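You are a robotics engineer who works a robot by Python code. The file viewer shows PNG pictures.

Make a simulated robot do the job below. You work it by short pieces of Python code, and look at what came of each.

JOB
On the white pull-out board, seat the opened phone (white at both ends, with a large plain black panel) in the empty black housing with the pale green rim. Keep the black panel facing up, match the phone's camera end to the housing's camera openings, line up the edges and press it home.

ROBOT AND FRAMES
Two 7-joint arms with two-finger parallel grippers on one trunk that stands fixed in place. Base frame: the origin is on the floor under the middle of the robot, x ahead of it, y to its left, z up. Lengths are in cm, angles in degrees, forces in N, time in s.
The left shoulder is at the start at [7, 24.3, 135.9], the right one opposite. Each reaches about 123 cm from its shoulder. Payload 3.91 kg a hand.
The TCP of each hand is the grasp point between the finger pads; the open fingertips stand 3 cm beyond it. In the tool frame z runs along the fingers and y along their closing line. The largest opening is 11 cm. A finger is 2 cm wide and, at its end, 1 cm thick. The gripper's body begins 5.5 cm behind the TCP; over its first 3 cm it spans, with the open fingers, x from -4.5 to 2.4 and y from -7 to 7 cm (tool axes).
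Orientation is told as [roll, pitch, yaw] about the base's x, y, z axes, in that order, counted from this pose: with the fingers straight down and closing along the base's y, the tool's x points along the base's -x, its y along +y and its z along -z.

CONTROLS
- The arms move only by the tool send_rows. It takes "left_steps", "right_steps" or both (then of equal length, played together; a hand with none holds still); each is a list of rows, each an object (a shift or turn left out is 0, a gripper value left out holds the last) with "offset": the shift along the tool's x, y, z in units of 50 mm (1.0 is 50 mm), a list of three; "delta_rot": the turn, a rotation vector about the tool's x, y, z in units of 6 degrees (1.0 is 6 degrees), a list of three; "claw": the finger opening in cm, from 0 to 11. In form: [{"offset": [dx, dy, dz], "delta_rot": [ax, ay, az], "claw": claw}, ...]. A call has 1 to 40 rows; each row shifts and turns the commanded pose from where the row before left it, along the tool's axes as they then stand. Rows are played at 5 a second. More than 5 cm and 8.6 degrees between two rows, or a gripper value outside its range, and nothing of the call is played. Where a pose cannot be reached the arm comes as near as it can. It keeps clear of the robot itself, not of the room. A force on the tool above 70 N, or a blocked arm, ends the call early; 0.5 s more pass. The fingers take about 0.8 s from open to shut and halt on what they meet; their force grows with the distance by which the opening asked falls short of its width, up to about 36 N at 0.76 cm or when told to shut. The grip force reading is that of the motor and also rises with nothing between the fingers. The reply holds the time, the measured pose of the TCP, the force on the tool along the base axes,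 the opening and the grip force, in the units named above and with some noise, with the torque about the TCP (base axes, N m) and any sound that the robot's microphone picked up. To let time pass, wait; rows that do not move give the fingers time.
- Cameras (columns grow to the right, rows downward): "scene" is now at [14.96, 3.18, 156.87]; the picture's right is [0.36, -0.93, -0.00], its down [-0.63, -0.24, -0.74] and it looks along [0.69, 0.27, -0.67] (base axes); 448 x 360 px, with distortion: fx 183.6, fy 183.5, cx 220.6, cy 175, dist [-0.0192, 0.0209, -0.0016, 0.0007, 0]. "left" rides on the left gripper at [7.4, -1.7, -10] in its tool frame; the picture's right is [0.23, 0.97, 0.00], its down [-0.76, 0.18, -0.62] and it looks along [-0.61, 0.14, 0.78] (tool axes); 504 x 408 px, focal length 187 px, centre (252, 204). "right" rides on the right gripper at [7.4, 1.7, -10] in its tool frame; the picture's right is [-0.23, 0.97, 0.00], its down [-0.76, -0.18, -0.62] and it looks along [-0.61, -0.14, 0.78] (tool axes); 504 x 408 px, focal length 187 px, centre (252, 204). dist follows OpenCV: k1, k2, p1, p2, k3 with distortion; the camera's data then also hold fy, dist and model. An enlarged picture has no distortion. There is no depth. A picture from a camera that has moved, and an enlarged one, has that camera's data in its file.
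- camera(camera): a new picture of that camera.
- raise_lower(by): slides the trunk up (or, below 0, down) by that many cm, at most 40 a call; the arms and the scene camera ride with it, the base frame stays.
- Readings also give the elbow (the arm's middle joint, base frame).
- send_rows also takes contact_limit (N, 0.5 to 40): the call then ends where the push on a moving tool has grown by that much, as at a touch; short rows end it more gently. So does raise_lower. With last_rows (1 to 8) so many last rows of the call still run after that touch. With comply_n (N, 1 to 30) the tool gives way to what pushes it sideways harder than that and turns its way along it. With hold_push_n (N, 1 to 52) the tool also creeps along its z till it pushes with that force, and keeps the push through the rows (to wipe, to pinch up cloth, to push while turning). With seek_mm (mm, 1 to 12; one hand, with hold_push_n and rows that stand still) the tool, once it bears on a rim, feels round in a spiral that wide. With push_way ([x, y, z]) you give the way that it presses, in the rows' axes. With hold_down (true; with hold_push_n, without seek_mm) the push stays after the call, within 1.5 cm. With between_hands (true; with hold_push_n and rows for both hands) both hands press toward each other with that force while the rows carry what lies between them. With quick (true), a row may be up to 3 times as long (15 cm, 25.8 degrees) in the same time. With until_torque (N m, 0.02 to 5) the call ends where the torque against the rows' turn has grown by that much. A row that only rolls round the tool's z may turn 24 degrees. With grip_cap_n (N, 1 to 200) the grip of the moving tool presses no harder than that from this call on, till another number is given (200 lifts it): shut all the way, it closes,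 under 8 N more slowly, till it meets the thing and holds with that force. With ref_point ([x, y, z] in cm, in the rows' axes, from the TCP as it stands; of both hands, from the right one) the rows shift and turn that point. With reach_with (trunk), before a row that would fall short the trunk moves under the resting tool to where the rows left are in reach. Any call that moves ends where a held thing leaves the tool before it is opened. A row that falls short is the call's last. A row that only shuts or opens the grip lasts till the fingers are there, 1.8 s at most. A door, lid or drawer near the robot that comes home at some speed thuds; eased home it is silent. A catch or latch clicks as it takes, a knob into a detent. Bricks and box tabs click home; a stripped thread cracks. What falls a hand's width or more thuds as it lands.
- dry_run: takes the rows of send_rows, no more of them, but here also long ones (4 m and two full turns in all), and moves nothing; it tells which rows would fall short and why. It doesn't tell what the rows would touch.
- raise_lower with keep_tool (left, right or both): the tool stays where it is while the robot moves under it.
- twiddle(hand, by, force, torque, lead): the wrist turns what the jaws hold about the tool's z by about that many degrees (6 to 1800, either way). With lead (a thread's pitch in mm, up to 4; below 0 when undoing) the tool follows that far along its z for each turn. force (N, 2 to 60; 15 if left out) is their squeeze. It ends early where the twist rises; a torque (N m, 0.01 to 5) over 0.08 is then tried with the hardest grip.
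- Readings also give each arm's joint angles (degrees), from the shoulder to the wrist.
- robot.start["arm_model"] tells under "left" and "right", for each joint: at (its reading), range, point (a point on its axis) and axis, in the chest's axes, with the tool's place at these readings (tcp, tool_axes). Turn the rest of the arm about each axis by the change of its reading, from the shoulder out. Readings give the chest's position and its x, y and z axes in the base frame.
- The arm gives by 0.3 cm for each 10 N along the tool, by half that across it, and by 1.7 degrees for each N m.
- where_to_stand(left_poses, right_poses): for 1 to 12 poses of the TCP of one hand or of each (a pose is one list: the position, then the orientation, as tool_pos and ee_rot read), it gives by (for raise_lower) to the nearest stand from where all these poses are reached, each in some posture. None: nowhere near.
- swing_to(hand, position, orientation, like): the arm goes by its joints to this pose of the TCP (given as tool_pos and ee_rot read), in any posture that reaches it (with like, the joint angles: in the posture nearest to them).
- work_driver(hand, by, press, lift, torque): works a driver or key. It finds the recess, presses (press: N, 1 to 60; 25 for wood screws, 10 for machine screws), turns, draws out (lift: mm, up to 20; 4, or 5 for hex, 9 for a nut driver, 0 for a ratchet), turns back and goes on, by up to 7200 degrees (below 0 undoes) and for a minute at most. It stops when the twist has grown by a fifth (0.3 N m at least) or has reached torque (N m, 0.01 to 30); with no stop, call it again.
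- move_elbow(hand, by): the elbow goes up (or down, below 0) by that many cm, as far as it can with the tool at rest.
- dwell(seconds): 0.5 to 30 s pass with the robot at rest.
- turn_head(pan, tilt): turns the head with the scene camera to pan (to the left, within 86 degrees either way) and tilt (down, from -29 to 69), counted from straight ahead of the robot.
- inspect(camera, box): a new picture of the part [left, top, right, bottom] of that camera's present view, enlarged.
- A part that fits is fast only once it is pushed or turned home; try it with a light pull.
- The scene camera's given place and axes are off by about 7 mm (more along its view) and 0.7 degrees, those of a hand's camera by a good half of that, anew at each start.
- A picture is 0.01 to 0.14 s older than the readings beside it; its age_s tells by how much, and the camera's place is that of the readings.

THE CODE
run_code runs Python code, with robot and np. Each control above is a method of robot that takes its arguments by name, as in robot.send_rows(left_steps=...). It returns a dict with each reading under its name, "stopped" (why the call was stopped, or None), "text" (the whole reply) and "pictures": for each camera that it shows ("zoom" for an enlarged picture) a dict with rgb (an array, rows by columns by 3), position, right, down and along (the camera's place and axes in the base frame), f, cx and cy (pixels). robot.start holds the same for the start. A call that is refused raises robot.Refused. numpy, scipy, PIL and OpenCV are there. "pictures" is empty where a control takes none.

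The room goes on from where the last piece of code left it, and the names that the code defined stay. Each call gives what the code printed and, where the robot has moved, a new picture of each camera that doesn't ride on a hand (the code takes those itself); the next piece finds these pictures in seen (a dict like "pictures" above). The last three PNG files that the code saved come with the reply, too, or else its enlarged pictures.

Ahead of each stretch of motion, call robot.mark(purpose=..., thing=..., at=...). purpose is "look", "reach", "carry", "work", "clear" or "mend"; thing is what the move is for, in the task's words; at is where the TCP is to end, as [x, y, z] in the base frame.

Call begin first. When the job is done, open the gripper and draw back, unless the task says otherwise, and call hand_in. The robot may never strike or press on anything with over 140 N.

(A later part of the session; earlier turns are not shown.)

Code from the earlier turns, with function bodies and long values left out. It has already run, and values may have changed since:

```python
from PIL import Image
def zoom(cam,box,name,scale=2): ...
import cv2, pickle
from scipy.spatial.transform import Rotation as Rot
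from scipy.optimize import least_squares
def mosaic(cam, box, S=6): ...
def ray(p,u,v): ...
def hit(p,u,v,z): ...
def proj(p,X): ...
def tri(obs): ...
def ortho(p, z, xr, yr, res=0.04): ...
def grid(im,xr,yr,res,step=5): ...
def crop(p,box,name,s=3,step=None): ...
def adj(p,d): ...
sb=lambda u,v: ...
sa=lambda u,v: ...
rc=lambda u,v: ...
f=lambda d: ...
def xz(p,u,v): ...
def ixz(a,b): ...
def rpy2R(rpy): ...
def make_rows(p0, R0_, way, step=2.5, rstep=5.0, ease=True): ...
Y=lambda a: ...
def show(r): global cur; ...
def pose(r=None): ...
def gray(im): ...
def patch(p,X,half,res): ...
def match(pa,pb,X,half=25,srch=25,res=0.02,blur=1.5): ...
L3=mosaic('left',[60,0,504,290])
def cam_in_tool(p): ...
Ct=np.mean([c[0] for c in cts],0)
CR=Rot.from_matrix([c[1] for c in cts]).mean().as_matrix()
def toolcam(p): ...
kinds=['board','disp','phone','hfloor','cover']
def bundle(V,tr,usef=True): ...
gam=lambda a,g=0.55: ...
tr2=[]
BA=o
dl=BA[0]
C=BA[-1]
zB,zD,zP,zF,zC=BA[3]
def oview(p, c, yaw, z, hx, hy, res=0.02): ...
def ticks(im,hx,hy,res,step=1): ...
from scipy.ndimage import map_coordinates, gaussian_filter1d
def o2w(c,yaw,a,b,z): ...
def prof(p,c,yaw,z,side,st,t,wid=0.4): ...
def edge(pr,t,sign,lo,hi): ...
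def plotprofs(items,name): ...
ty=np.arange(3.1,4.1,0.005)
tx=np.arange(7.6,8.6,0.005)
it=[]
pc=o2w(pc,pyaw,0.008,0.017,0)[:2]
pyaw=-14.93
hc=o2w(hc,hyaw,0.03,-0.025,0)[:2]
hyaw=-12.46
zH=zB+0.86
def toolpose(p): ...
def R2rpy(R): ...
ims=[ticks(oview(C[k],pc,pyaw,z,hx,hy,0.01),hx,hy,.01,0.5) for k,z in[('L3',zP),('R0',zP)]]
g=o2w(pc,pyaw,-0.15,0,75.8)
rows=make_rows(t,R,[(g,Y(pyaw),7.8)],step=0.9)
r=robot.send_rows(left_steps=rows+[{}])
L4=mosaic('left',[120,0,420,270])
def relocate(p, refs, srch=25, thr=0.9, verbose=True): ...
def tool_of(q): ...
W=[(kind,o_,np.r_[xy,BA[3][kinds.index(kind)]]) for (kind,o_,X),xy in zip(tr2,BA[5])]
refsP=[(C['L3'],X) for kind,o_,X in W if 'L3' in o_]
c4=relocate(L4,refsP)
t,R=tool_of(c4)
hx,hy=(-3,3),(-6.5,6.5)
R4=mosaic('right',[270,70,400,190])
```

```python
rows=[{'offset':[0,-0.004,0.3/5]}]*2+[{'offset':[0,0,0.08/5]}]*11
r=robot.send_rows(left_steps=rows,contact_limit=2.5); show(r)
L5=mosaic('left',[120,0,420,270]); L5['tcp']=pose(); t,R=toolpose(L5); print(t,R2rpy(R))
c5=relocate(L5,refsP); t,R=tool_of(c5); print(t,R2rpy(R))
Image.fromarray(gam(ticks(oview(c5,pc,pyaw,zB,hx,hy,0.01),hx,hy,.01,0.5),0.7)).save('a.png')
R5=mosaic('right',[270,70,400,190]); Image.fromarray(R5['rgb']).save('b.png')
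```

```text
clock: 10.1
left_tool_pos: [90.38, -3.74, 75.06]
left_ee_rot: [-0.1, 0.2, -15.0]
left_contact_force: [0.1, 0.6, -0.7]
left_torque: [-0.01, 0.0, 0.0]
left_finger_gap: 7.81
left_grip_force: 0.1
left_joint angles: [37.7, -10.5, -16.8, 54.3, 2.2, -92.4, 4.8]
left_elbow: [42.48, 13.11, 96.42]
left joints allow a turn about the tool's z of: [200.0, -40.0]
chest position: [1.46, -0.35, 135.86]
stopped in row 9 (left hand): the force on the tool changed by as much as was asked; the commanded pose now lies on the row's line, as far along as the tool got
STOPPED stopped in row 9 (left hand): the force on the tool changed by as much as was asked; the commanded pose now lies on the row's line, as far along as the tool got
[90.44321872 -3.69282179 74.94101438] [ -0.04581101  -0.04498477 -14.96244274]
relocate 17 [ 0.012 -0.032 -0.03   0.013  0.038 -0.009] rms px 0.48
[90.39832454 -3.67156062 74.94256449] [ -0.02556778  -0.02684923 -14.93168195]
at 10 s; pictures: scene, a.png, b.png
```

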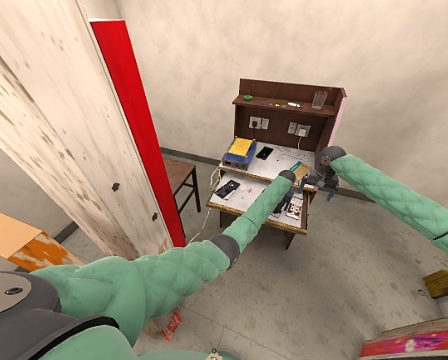

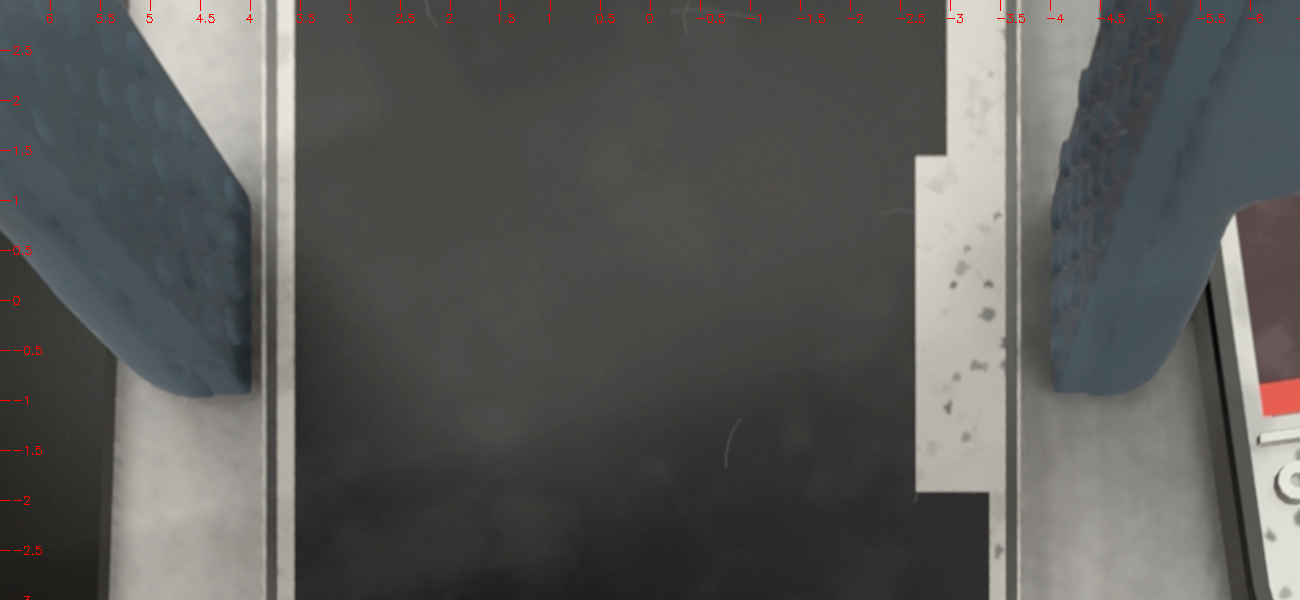

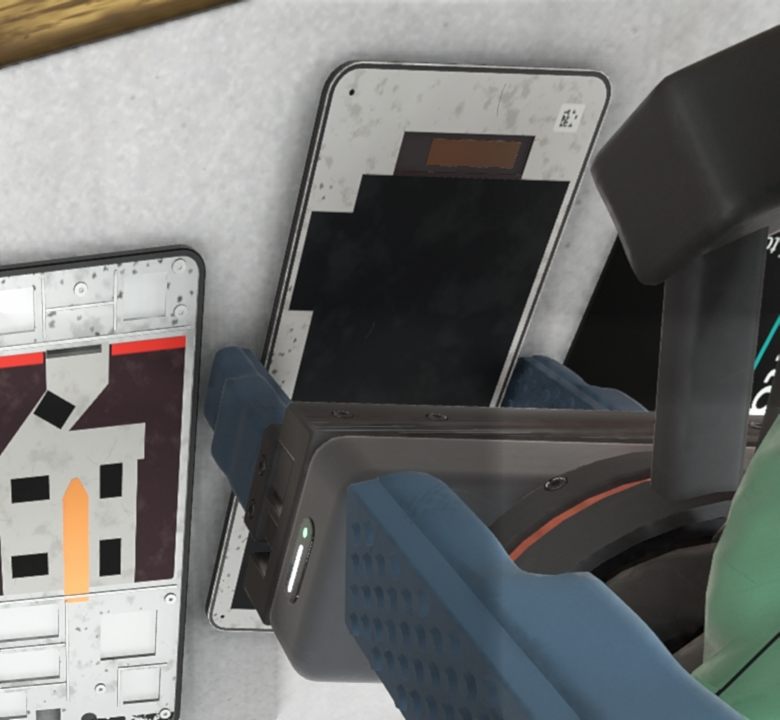

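```python
TIP=74.92-zB
rows=[{'offset':[0,0,-0.25/5]},{},{'claw':0.0},{},{}]
r=robot.send_rows(left_steps=rows,grip_cap_n=15); show(r)
L6=mosaic('left',[60,0,504,290]); L6['tcp']=pose(); t,R=toolpose(L6); print(t,R2rpy(R))
refsB=[(C['L3'],X) for kind,o_,X in W if 'L3' in o_ and kind!='phone']
c6=relocate(L6,refsB); t,R=tool_of(c6); print(t,R2rpy(R),'tips over board',t[2]-TIP-zB)
Image.fromarray(L6['rgb']).resize((1332,870),Image.LANCZOS).save('a.png')
R6=mosaic('right',[270,70,400,190]); Image.fromarray(R6['rgb']).save('b.png')
for kind,o_,X in W:
    if kind=='phone':
        m=match(C['L3'],c6,X); print(X.round(1),m and (m[1].round(2),m[2].round(3)))
```

```text
clock: 11.8
left_tool_pos: [90.34, -3.58, 75.16]
left_ee_rot: [-0.1, 0.3, -14.9]
left_contact_force: [-0.3, -0.9, 0.1]
left_mean force: [0.16, 0.26, 0.02]
left_torque: [-0.02, -0.06, 0.03]
left_finger_gap: 7.16
left_grip_force: 15.4
left_joint angles: [37.7, -10.5, -16.8, 54.5, 2.2, -92.8, 4.8]
left_elbow: [42.48, 13.11, 96.42]
left joints allow a turn about the tool's z of: [200.0, -40.0]
chest position: [1.45, -0.35, 135.86]
[90.29831771 -3.61321647 75.34950389] [ -0.0178215    0.05057234 -14.9583734 ]
relocate 15 [-0.047 -0.018  0.182 -0.034  0.076 -0.024] rms px 0.18
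[90.40363608 -3.64662758 75.20070534] [  0.03300474   0.02783056 -14.89187101] tips over board 0.28070533535917264
[82.6 -4.6 72.3] (np.float32(0.98), array([-0.003,  0.001,  0.   ]))
[84.5  0.8 72.3] (np.float32(0.99), array([-0.012, -0.002,  0.   ]))
[83.9 -3.3 72.3] (np.float32(1.0), array([-0.011, -0.004,  0.   ]))
[84.7 -0.  72.3] (np.float32(1.0), array([-0.014,  0.004,  0.   ]))
[86.   1.  72.3] (np.float32(1.0), array([-0.015,  0.002,  0.   ]))
[84.6 -4.3 72.3] (np.float32(1.0), array([-0.01 , -0.001,  0.   ]))
[85.2 -5.6 72.3] (np.float32(0.99), array([-0.013,  0.006,  0.   ]))
[85.4 -4.6 72.3] (np.float32(1.0), array([-0.014, -0.002,  0.   ]))
[87.7 -5.6 72.3] (np.float32(0.98), array([-0.005,  0.016,  0.   ]))
[90.8 -6.4 72.3] (np.float32(1.0), array([-0.013,  0.008,  0.   ]))
[96.8 -8.3 72.3] (np.float32(0.98), array([-0.007,  0.015,  0.   ]))
[97.8 -6.1 72.3] (np.float32(0.99), array([-0.022, -0.014,  0.   ]))
at 12 s; pictures: scene, a.png, b.png
```

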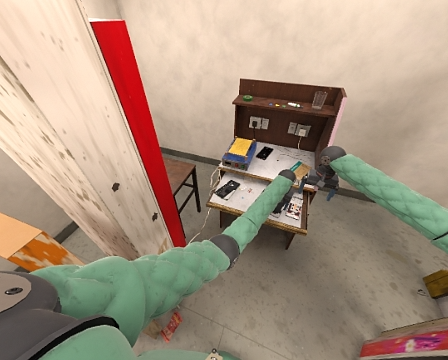

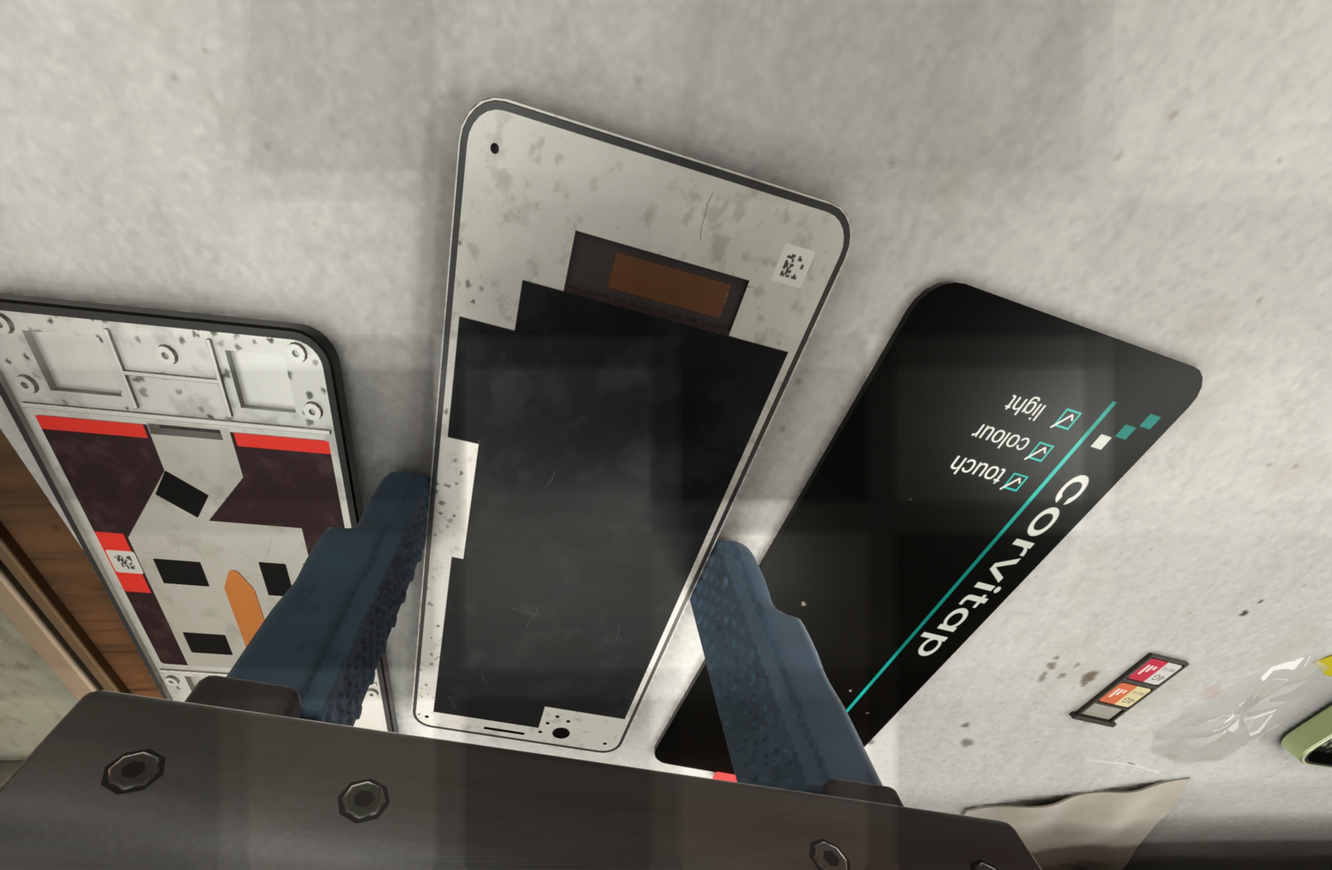

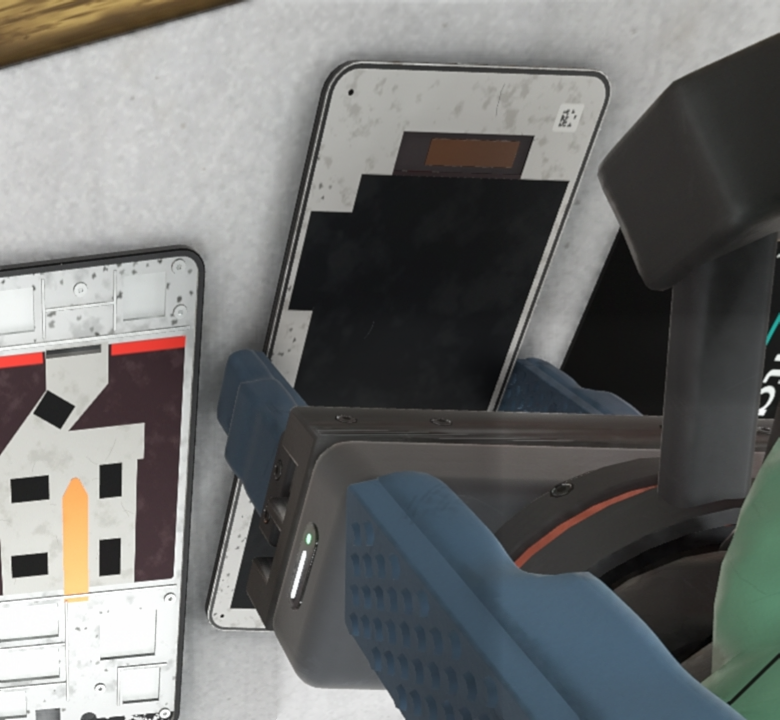

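```python
Rz=lambda a:Rot.from_euler('z',a,degrees=True).as_matrix()
t6,R6_=tool_of(c6)
Pt=R6_.T@(np.r_[pc+[-0.011,0.002],zP]-t6); PR=R6_.T@Rz(pyaw)   # phone top centre in the tool frame
TH=zP-zB
def tool_for(c,yaw,ztop):
    R=Rz(yaw)@PR.T; return np.r_[c[:2],ztop]-R@Pt,R
def rows_from(poses,t,R):
    rows=[]
    for pn,Rn in poses:
        rows.append({'offset':(R.T@(pn-t)/5).tolist(),'delta_rot':(np.degrees(Rot.from_matrix(R.T@Rn).as_rotvec())/6).tolist()}); t,R=pn,Rn
    return rows
def sm(u,a,b): u=np.clip((u-a)/(b-a),0,1); return 0.5-0.5*np.cos(np.pi*u)
tg,Rg=tool_for(hc,hyaw,zH+0.8+TH); print(tg,R2rpy(Rg))
ps=[]; n=22; rv=Rot.from_matrix(R6_.T@Rg).as_rotvec()
for u in np.arange(1,n+1)/n:
    s_=sm(u,0.14,0.92); p=t6+s_*(tg-t6); p[2]=t6[2]+(78.8-t6[2])*sm(u,0,0.32)+(tg[2]-78.8)*sm(u,0.72,1)
    ps.append((p,R6_@Rot.from_rotvec(s_*rv).as_matrix()))
robot.mark(purpose='carry',thing='opened phone',at=[float(tg[0]),float(tg[1]),float(tg[2]-1.05)])
r=robot.send_rows(left_steps=rows_from(ps,t6,R6_)+[{},{}]); show(r)
L7=mosaic('left',[0,0,430,280]); L7['tcp']=pose(); t,R=toolpose(L7); print(t,R2rpy(R))
Image.fromarray(L7['rgb']).resize((1290,840),Image.LANCZOS).save('a.png')
R7=mosaic('right',[420,70,504,190]); Image.fromarray(R7['rgb']).save('b.png')
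S7=mosaic('scene',[195,160,270,220]); crop(S7,(0,0,450,360),'c.png',2)
```

```text
[92.51893318 26.92788688 76.86070534] [  0.03300474   0.02783056 -12.42187101]
clock: 16.7
left_tool_pos: [92.63, 26.91, 76.86]
left_ee_rot: [0.0, 0.2, -12.8]
left_contact_force: [0.6, 0.1, -1.2]
left_mean force: [-0.04, -0.01, -1.16]
left_torque: [0.0, 0.01, -0.02]
left_finger_gap: 7.16
left_grip_force: 14.8
left_joint angles: [36.2, 6.5, -8.1, 61.4, 10.0, -96.5, -9.0]
left_elbow: [41.94, 29.75, 94.52]
left joints allow a turn about the tool's z of: [180.0, -200.0]
chest position: [1.56, -0.05, 135.8]
[92.48331397 27.11668101 76.80304986] [  0.0352418    0.34630149 -13.00494058]
at 17 s; pictures: scene, a.png, b.png, c.png
```

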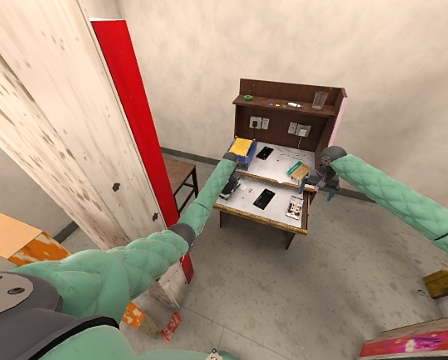

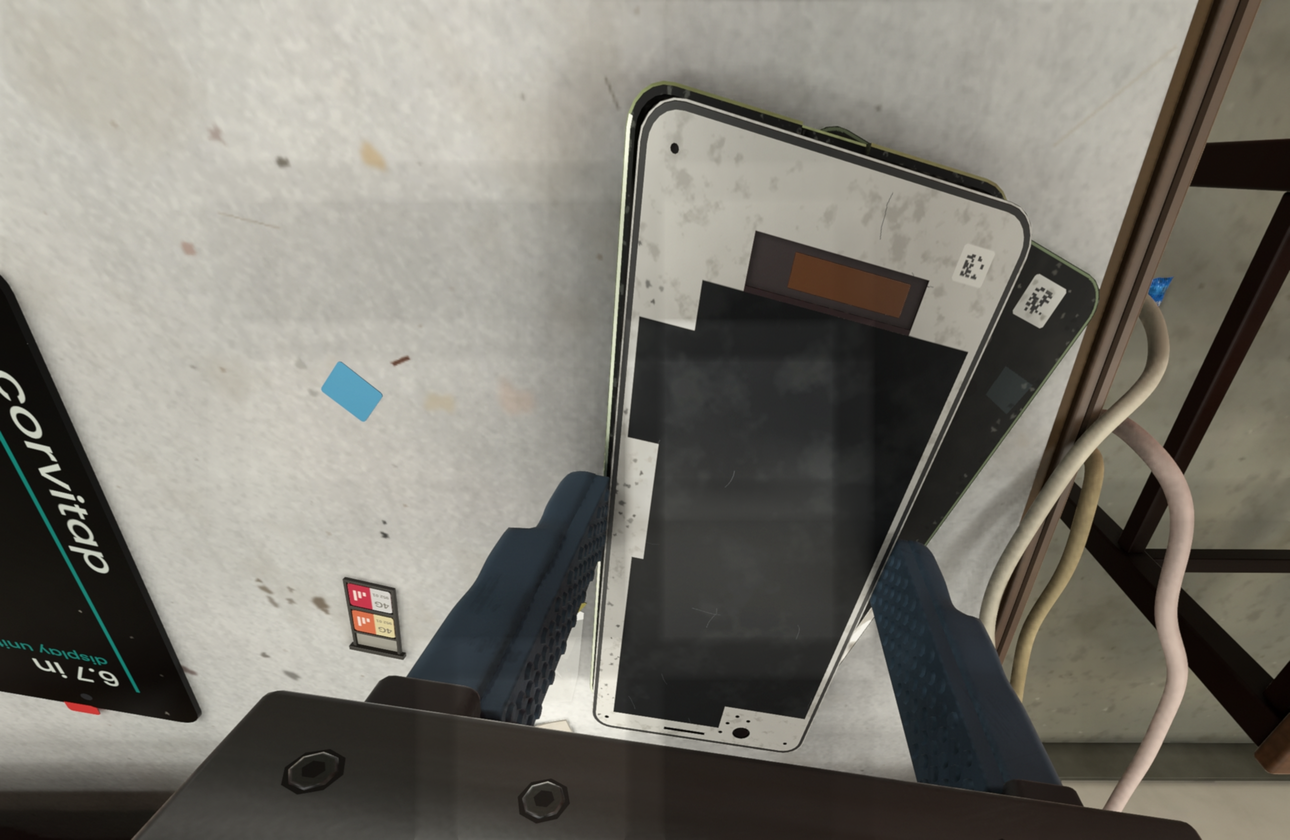

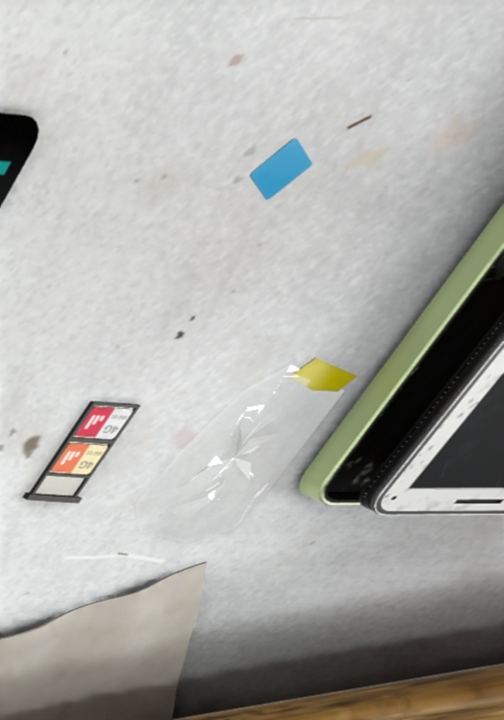

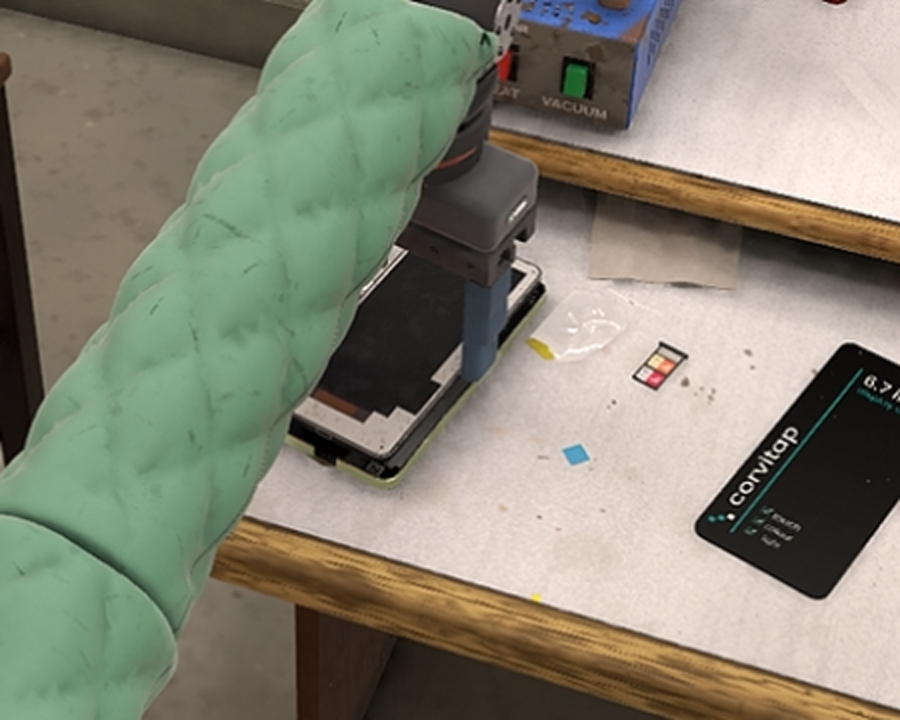

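```python
refsH=[(C['L1'] if 'L1' in o_ else C['L0'],X) for kind,o_,X in W if kind in('board','disp') and ('L1' in o_ or 'L0' in o_)]
refsH+=[(C['L1'],hit(C['L1'],2*939,2*393,zC)),(C['L1'],hit(C['L1'],2*655,2*270,zB)),(C['L1'],hit(C['L1'],2*923,2*447,zC)),(C['L1'],hit(C['L1'],2*526,2*456,zB))]
def relocate(p,refs,srch=25,thr=0.9,verbose=True):
    q=adj(p,dl)
    for it in range(2):
        obs=[]
        for v,X in refs:
            m=match(v,q,X,srch=srch if it==0 else 6)
            if m and m[1]>thr: obs.append((X,m[0]))
        q0=adj(p,dl)
        f=lambda d:np.r_[np.concatenate([(proj(adj(q0,d),X)-uv)/0.5 for X,uv in obs]),d[:3]/0.12,d[3:]/0.08]
        s=least_squares(f,np.zeros(6),loss='soft_l1'); q=adj(q0,s.x)
    if verbose: print('relocate',len(obs),s.x.round(3),'rms px',(0.5*np.sqrt(np.mean(s.fun[:-6]**2))).round(2))
    return q
def phone_state(c):
    t,R=tool_of(c); P=t+R@Pt; Rp=R@PR
    d=Rz(hyaw).T@(P-np.r_[hc,zH]); e=Rot.from_matrix(Rz(hyaw).T@Rp).as_euler('xyz',degrees=True)
    print('phone in housing frame: dx,dy',d[:2].round(3),'bottom over rim',(d[2]-TH).round(3),'rpy',e.round(2)); return t,R
def slip(p):
    q=dict(p); q['position']=c6['position']; q['R']=c6['R']; q.pop('g',None)
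    print('slip',[m[2][:2].round(3).tolist() for m in [match(c6,q,X,srch=15) for kind,o_,X in W if kind=='phone'] if m][::2])
c7=relocate(L7,refsH); t7,R7_=phone_state(c7); slip(L7)
def rimplot(c,name):
    it=[]
    for k,cc in [('L1',C['L1']),('now',c)]:
        it.append((k+' R',ty,[prof(cc,hc,hyaw,zH,'R',s_,ty) for s_ in [-6.8,-4,-2,4]]))
        it.append((k+' N',tx,[prof(cc,hc,hyaw,zH,'N',s_,tx) for s_ in [-2.2,-1.3,1.4,2.2]]))
        it.append((k+' L',ty,[prof(cc,hc,hyaw,zH,'L',s_,ty) for s_ in [-6.8,-4,-2,3]]))
        it.append((k+' F',tx,[prof(cc,hc,hyaw,zH,'F',s_,tx) for s_ in [-2.2,-1.3,1.4,2.2]]))
    plotprofs(it,name)
rimplot(c7,'a.png')
```

```text
relocate 13 [-0.021  0.036  0.08  -0.111  0.004 -0.06 ] rms px 0.21
phone in housing frame: dx,dy [0.013 0.178] bottom over rim 0.716 rpy [-0.01  0.2  -0.53]
slip [[0.009, 0.004], [0.001, 0.0], [0.008, -0.02], [0.012, 0.001], [-0.0, -0.011], [-0.004, 0.006]]
at 17 s; pictures: a.png
```

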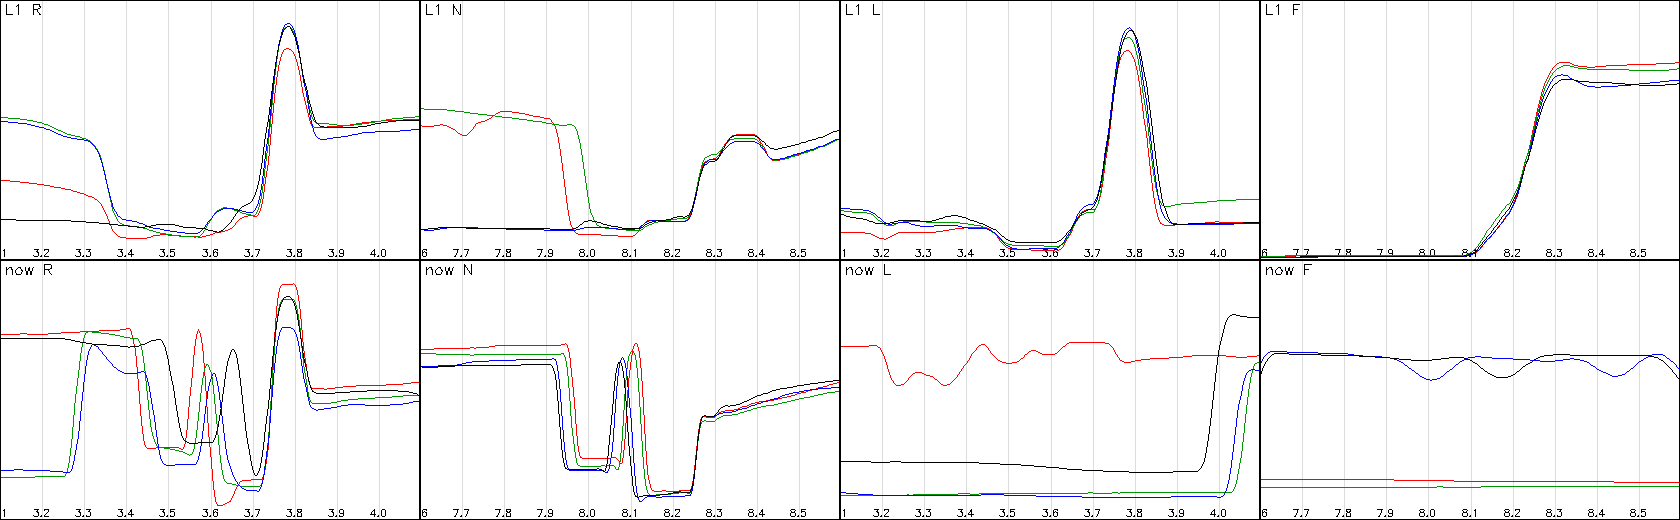

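```python
def goto_rows(t,R,tg,Rg,n):
    rv=Rot.from_matrix(R.T@Rg).as_rotvec()
    return rows_from([(t+(tg-t)*u,R@Rot.from_rotvec(rv*u).as_matrix()) for u in np.arange(1,n+1)/n],t,R)
tg,Rg=tool_for(hc,hyaw,zH+0.15+TH)
r=robot.send_rows(left_steps=goto_rows(t7,R7_,tg,Rg,3)+[{},{}]); show(r)
L8=mosaic('left',[0,0,430,280]); c8=relocate(L8,refsH); t8,R8_=phone_state(c8); slip(L8)
rimplot(c8,'a.png')
```

```text
clock: 17.8
left_tool_pos: [92.53, 26.84, 76.28]
left_ee_rot: [0.0, -0.2, -11.9]
left_contact_force: [-0.1, -0.5, -2.3]
left_mean force: [-0.11, 0.1, -0.88]
left_torque: [0.02, -0.03, 0.0]
left_finger_gap: 7.16
left_grip_force: 15.1
left_joint angles: [35.8, 6.3, -7.8, 61.5, 9.8, -95.7, -8.1]
left_elbow: [41.48, 29.62, 93.99]
left joints allow a turn about the tool's z of: [180.0, -190.0]
chest position: [1.56, -0.06, 135.8]
relocate 14 [ 0.02  -0.029  0.062 -0.001 -0.078  0.016] rms px 0.19
phone in housing frame: dx,dy [-0.039 -0.076] bottom over rim 0.185 rpy [-0.05 -0.3   0.49]
slip [[0.008, 0.003], [0.001, -0.0], [0.009, -0.016], [0.003, -0.0], [-0.0, -0.011], [-0.004, 0.006]]
at 18 s; pictures: scene, a.png
```

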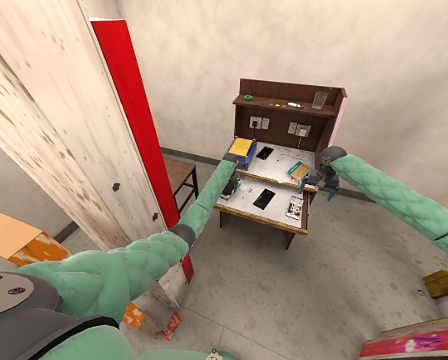

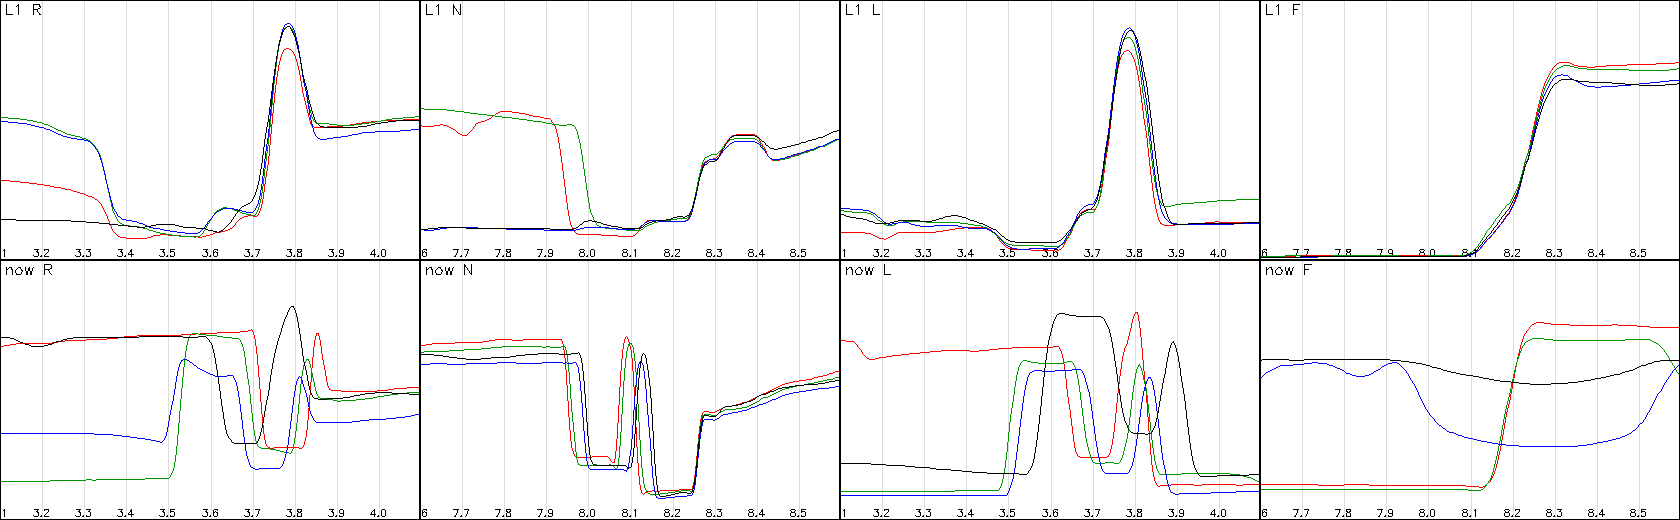

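```python
tg,Rg=tool_for(hc,hyaw+0.03,zH+0.09+TH)
r=robot.send_rows(left_steps=goto_rows(t8,R8_,tg,Rg,3)+[{},{}]); show(r)
L9=mosaic('left',[0,0,430,280]); c9=relocate(L9,refsH); t9,R9_=phone_state(c9); slip(L9)
rimplot(c9,'a.png')
```

```text
clock: 19.0
left_tool_pos: [92.66, 26.85, 76.13]
left_ee_rot: [-0.1, 0.3, -12.3]
left_contact_force: [0.3, -0.4, -1.6]
left_mean force: [-0.12, 0.0, -0.79]
left_torque: [0.02, 0.0, -0.02]
left_finger_gap: 7.16
left_grip_force: 15.1
left_joint angles: [36.2, 6.3, -7.9, 60.8, 10.0, -95.9, -8.6]
left_elbow: [41.65, 29.8, 94.6]
left joints allow a turn about the tool's z of: [180.0, -200.0]
chest position: [1.57, -0.06, 135.8]
relocate 15 [ 0.016 -0.016 -0.078 -0.022 -0.042 -0.056] rms px 0.58
phone in housing frame: dx,dy [0.075 0.003] bottom over rim 0.182 rpy [-0.26  0.18 -0.02]
slip [[0.01, 0.002], [0.001, 0.0], [0.013, -0.017], [0.002, 0.001], [-0.0, -0.01], [-0.005, 0.006]]
at 19 s; pictures: scene, a.png
```

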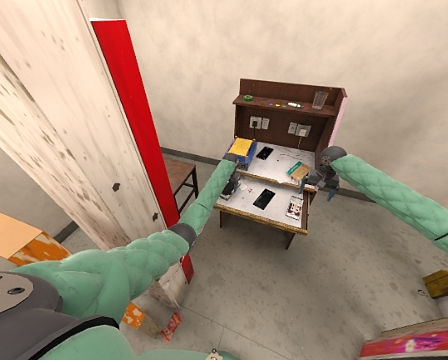

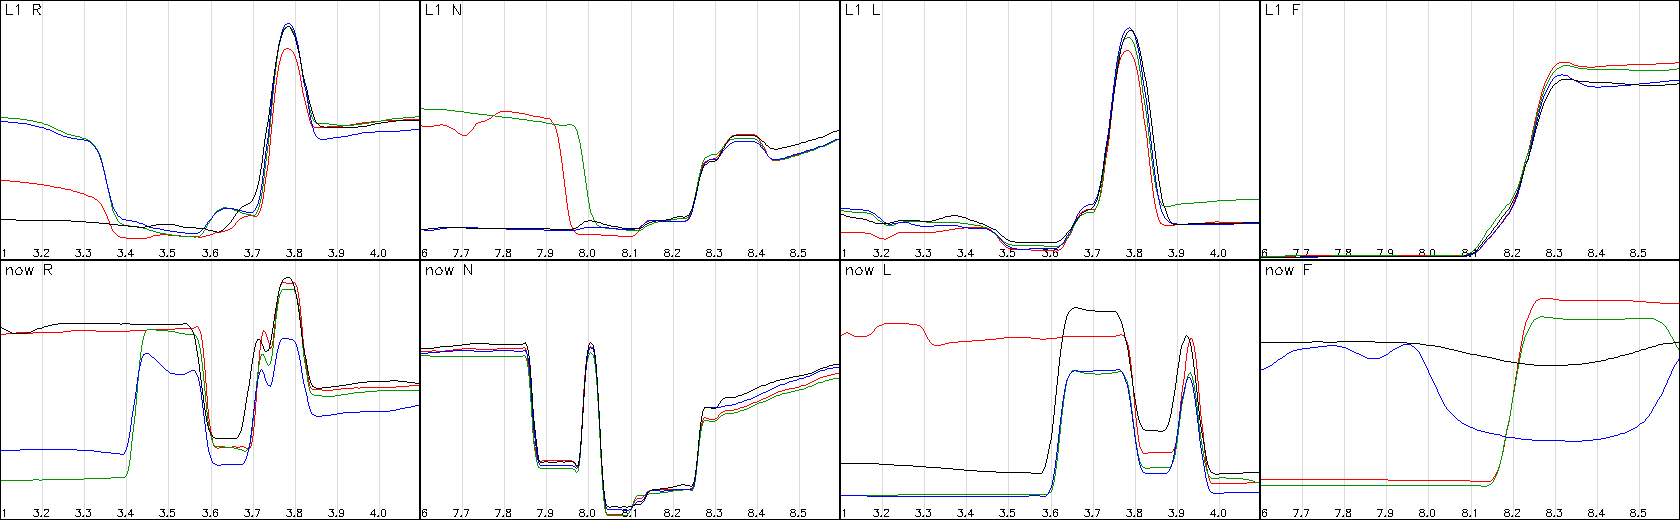

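```python
tg=t9+Rz(hyaw)@np.array([-0.06,0.0,-0.10]); Rg=Rz(hyaw)@Rot.from_euler('xyz',[0.12,-0.08,0],degrees=True).as_matrix()@Rz(hyaw).T@R9_
r=robot.send_rows(left_steps=goto_rows(t9,R9_,tg,Rg,2)+[{}],contact_limit=3); show(r)
L10=mosaic('left',[0,0,430,280]); c10=relocate(L10,refsH); t10,R10_=phone_state(c10); slip(L10)
rimplot(c10,'a.png')
```

```text
clock: 19.9
left_tool_pos: [92.5, 26.82, 76.08]
left_ee_rot: [0.1, 0.1, -12.3]
left_contact_force: [-0.4, -0.2, -1.9]
left_torque: [0.01, 0.0, 0.01]
left_finger_gap: 7.16
left_grip_force: 14.6
left_joint angles: [35.9, 6.4, -8.0, 61.1, 9.8, -95.5, -8.6]
left_elbow: [41.52, 29.6, 94.16]
left joints allow a turn about the tool's z of: [180.0, -200.0]
chest position: [1.56, -0.06, 135.8]
relocate 13 [ 0.029  0.024  0.051 -0.02   0.081 -0.006] rms px 0.29
phone in housing frame: dx,dy [-0.053  0.064] bottom over rim 0.039 rpy [ 0.06 -0.14 -0.03]
slip [[0.009, 0.003], [0.002, 0.0], [0.011, -0.019], [0.008, 0.005], [0.0, -0.011], [-0.004, 0.006]]
at 20 s; pictures: scene, a.png
```

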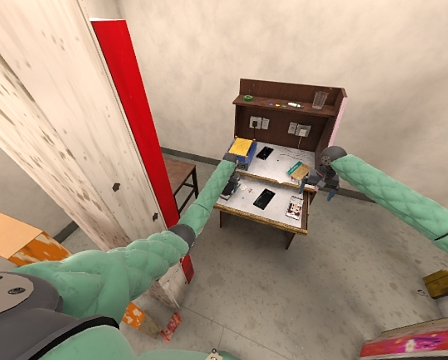

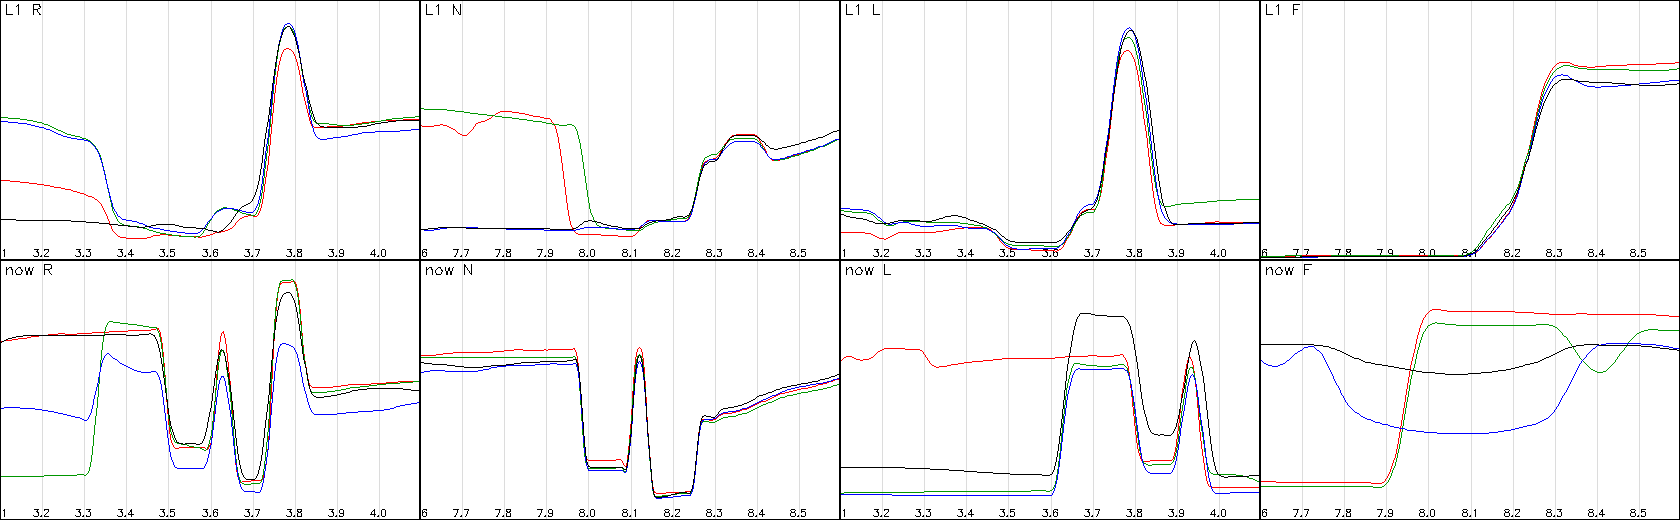

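```python
tg=t10+Rz(hyaw)@np.array([0.025,-0.04,-0.01])
rows=goto_rows(t10,R10_,tg,R10_,1)+[{'offset':[0,0,0.06/5]}]*8
r=robot.send_rows(left_steps=rows,contact_limit=3.5); show(r)
L11=mosaic('left',[0,0,430,280]); c11=relocate(L11,refsH); t11,R11_=phone_state(c11); slip(L11)
rimplot(c11,'a.png')
R11=mosaic('right',[420,70,504,190]); crop(R11,(200,150,504,600),'b.png',2)
S11=mosaic('scene',[195,160,270,220]); crop(S11,(110,100,310,270),'c.png',5)
```

```text
clock: 22.3
left_tool_pos: [92.56, 26.93, 75.85]
left_ee_rot: [0.0, 0.1, -12.3]
left_contact_force: [1.4, -0.5, -1.2]
left_torque: [-0.03, -0.02, 0.02]
left_finger_gap: 7.16
left_grip_force: 14.8
left_joint angles: [35.9, 6.3, -8.0, 60.8, 9.8, -95.3, -8.5]
left_elbow: [41.45, 29.71, 94.58]
left joints allow a turn about the tool's z of: [180.0, -200.0]
chest position: [1.58, -0.06, 135.8]
stopped in row 9 (left hand): the force on the tool changed by as much as was asked; the commanded pose now lies on the row's line, as far along as the tool got
STOPPED stopped in row 9 (left hand): the force on the tool changed by as much as was asked; the commanded pose now lies on the row's line, as far along as the tool got
relocate 13 [ 0.061  0.004 -0.026 -0.034  0.028 -0.104] rms px 0.5
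phone in housing frame: dx,dy [-0.001 -0.039] bottom over rim -0.258 rpy [ 0.04 -0.11 -0.04]
slip [[0.009, 0.004], [0.001, 0.0], [0.007, -0.01], [0.004, 0.002], [-0.0, -0.01], [-0.004, 0.006]]
at 22 s; pictures: scene, a.png, b.png, c.png
```

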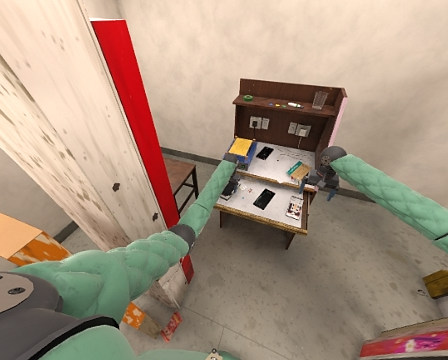

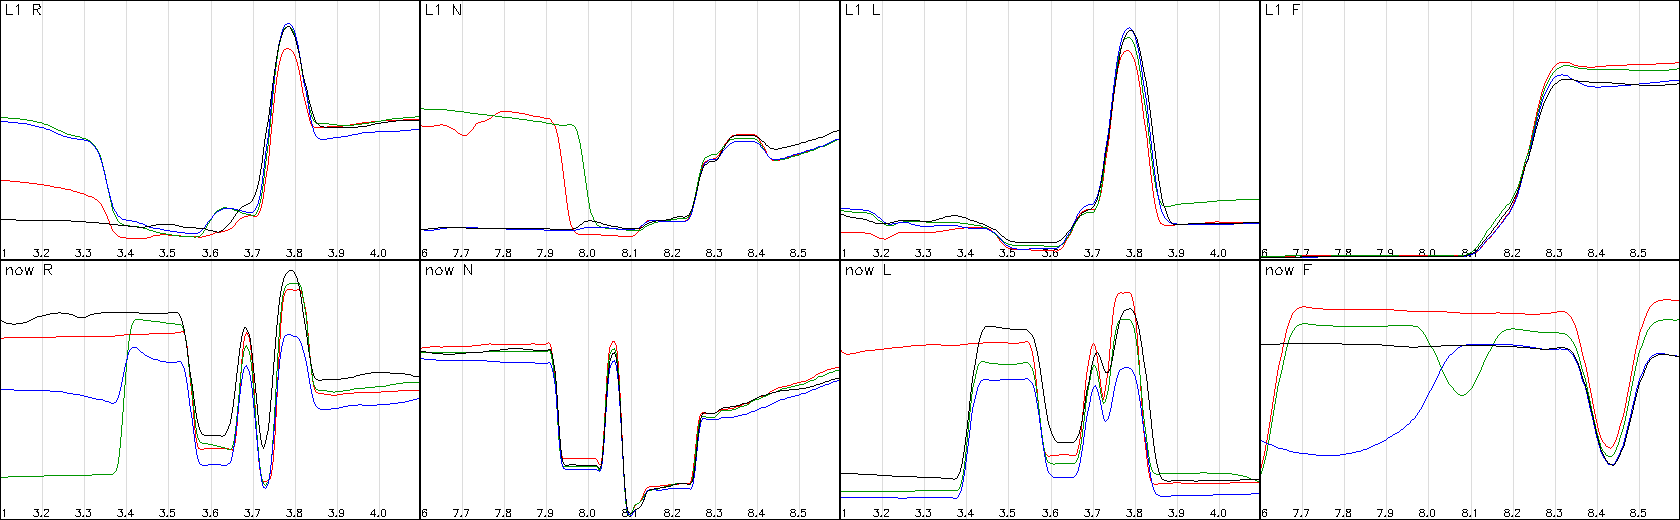

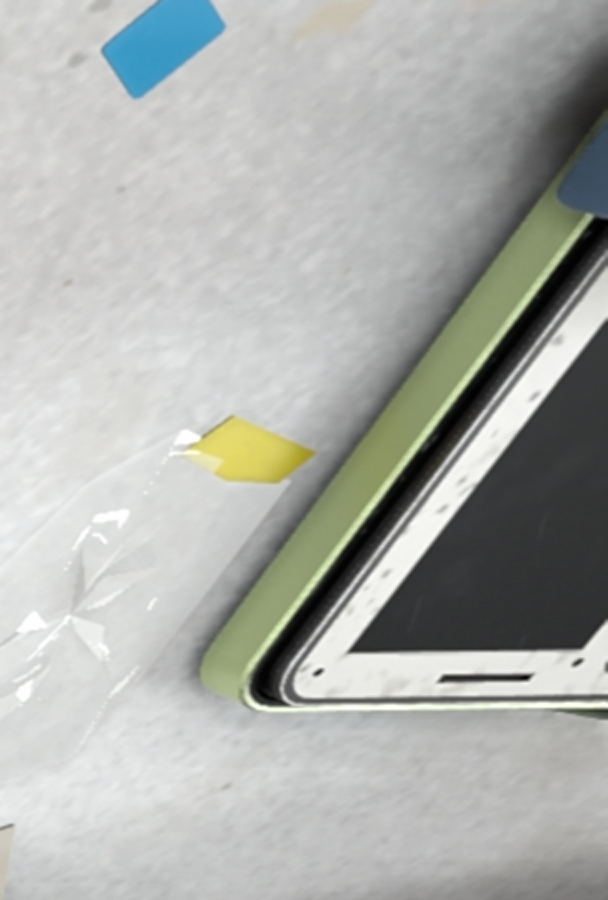

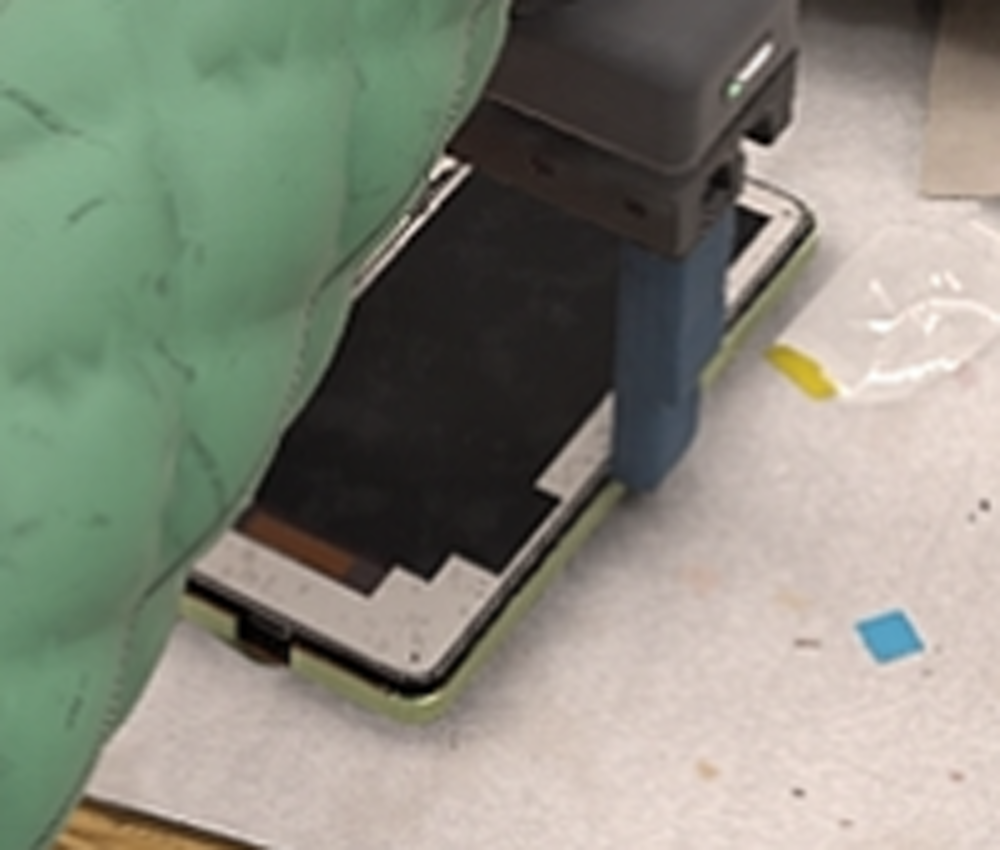

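```python
robot.mark(purpose='clear',thing='opened phone',at=[92.5,26.9,77.4])
rows=[{'offset':[0,0,-0.03/5],'claw':8.0},{'claw':8.0},{'offset':[0,0,-0.4/5]},{'offset':[0,0,-0.6/5]},{'offset':[0,0,-0.4/5],'claw':2.0},{'offset':[0,0,-0.2/5],'claw':2.0},{'claw':2.0}]
r=robot.send_rows(left_steps=rows); show(r)
L12=mosaic('left',[0,0,430,280]); c12=relocate(L12,refsH); t12,R12_=tool_of(c12); print(t12,R2rpy(R12_))
PF=[(X,Rz(pyaw).T@(X-np.r_[pc,zP])) for kind,o_,X in W if kind=='phone']
for u,v in [(552,661),(604,648),(504,658),(593,671),(438,645)]:
    X=hit(C['L3'],2*u,2*v,zP); PF.append((X,Rz(pyaw).T@(X-np.r_[pc,zP])))
def phone_pose(cams,z0):
    d=np.array([0,0,z0,0,0,0.])
    def Tm(d): return np.r_[hc,zH]+Rz(hyaw)@d[:3],Rz(hyaw)@Rot.from_euler('xyz',d[3:],degrees=True).as_matrix()
    def inframe(c,P,R): q=dict(c); q['position']=R.T@(c['position']-P); q['R']=R.T@c['R']; return q
    ref=inframe(C['L3'],np.r_[pc,zP],Rz(pyaw))
    for it in range(2):
        obs=[]
        for c in cams:
            if 'g' not in c: c['g']=gray(c['rgb'])
            q=inframe(c,*Tm(d))
            for X,x in PF:
                m=match(ref,q,x,half=12,srch=18 if it==0 else 6)
                if m and m[1]>0.9: obs.append((c,x,m[0]))
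        f=lambda d:np.concatenate([(proj(c,Tm(d)[0]+Tm(d)[1]@x)-uv)/0.5 for c,x,uv in obs])
        s=least_squares(f,d,loss='soft_l1'); d=s.x
    print('phone n',len(obs),'dx,dy,top over rim',d[:3].round(3),'rpy',d[3:].round(2),'rms',(0.5*np.sqrt(np.mean(s.fun**2))).round(2),'corners over rim',[round((Tm(d)[0]+Tm(d)[1]@np.array([a,b,0]))[2]-zH,3) for a in(8,-8) for b in(3.6,-3.6)])
    return d
phone_pose([c11],0.33); phone_pose([c12],0.15)
Image.fromarray(L12['rgb']).resize((1290,840),Image.LANCZOS).save('a.png')
R12=mosaic('right',[420,70,504,190]); crop(R12,(200,150,504,600),'b.png',2)
S12=mosaic('scene',[195,160,270,220]); crop(S12,(110,100,310,270),'c.png',5)
```

```text
clock: 24.4
left_tool_pos: [92.62, 26.89, 77.47]
left_ee_rot: [0.1, 0.2, -12.5]
left_contact_force: [-1.1, 0.0, 0.0]
left_torque: [0.01, 0.02, 0.02]
left_finger_gap: 6.77
left_grip_force: 0.1
left_joint angles: [36.0, 6.4, -8.1, 62.4, 9.8, -97.2, -8.3]
left_elbow: [41.56, 29.88, 94.73]
left joints allow a turn about the tool's z of: [180.0, -190.0]
chest position: [1.55, -0.06, 135.8]
relocate 17 [ 0.107 -0.096  0.063 -0.065 -0.171 -0.191] rms px 2.03
[92.52300698 26.91109862 77.3746599 ] [ -0.21732147   0.17281206 -12.53287254]
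phone n 17 dx,dy,top over rim [-0.    -0.035  0.343] rpy [ 0.08 -0.1   0.02] rms 0.41 corners over rim [np.float64(0.363), np.float64(0.352), np.float64(0.335), np.float64(0.324)]
phone n 13 dx,dy,top over rim [-0.014 -0.011 -0.065] rpy [-0.18 -0.16 -0.04] rms 0.15 corners over rim [np.float64(-0.054), np.float64(-0.032), np.float64(-0.099), np.float64(-0.077)]
at 26 s; pictures: scene, a.png, b.png, c.png
```

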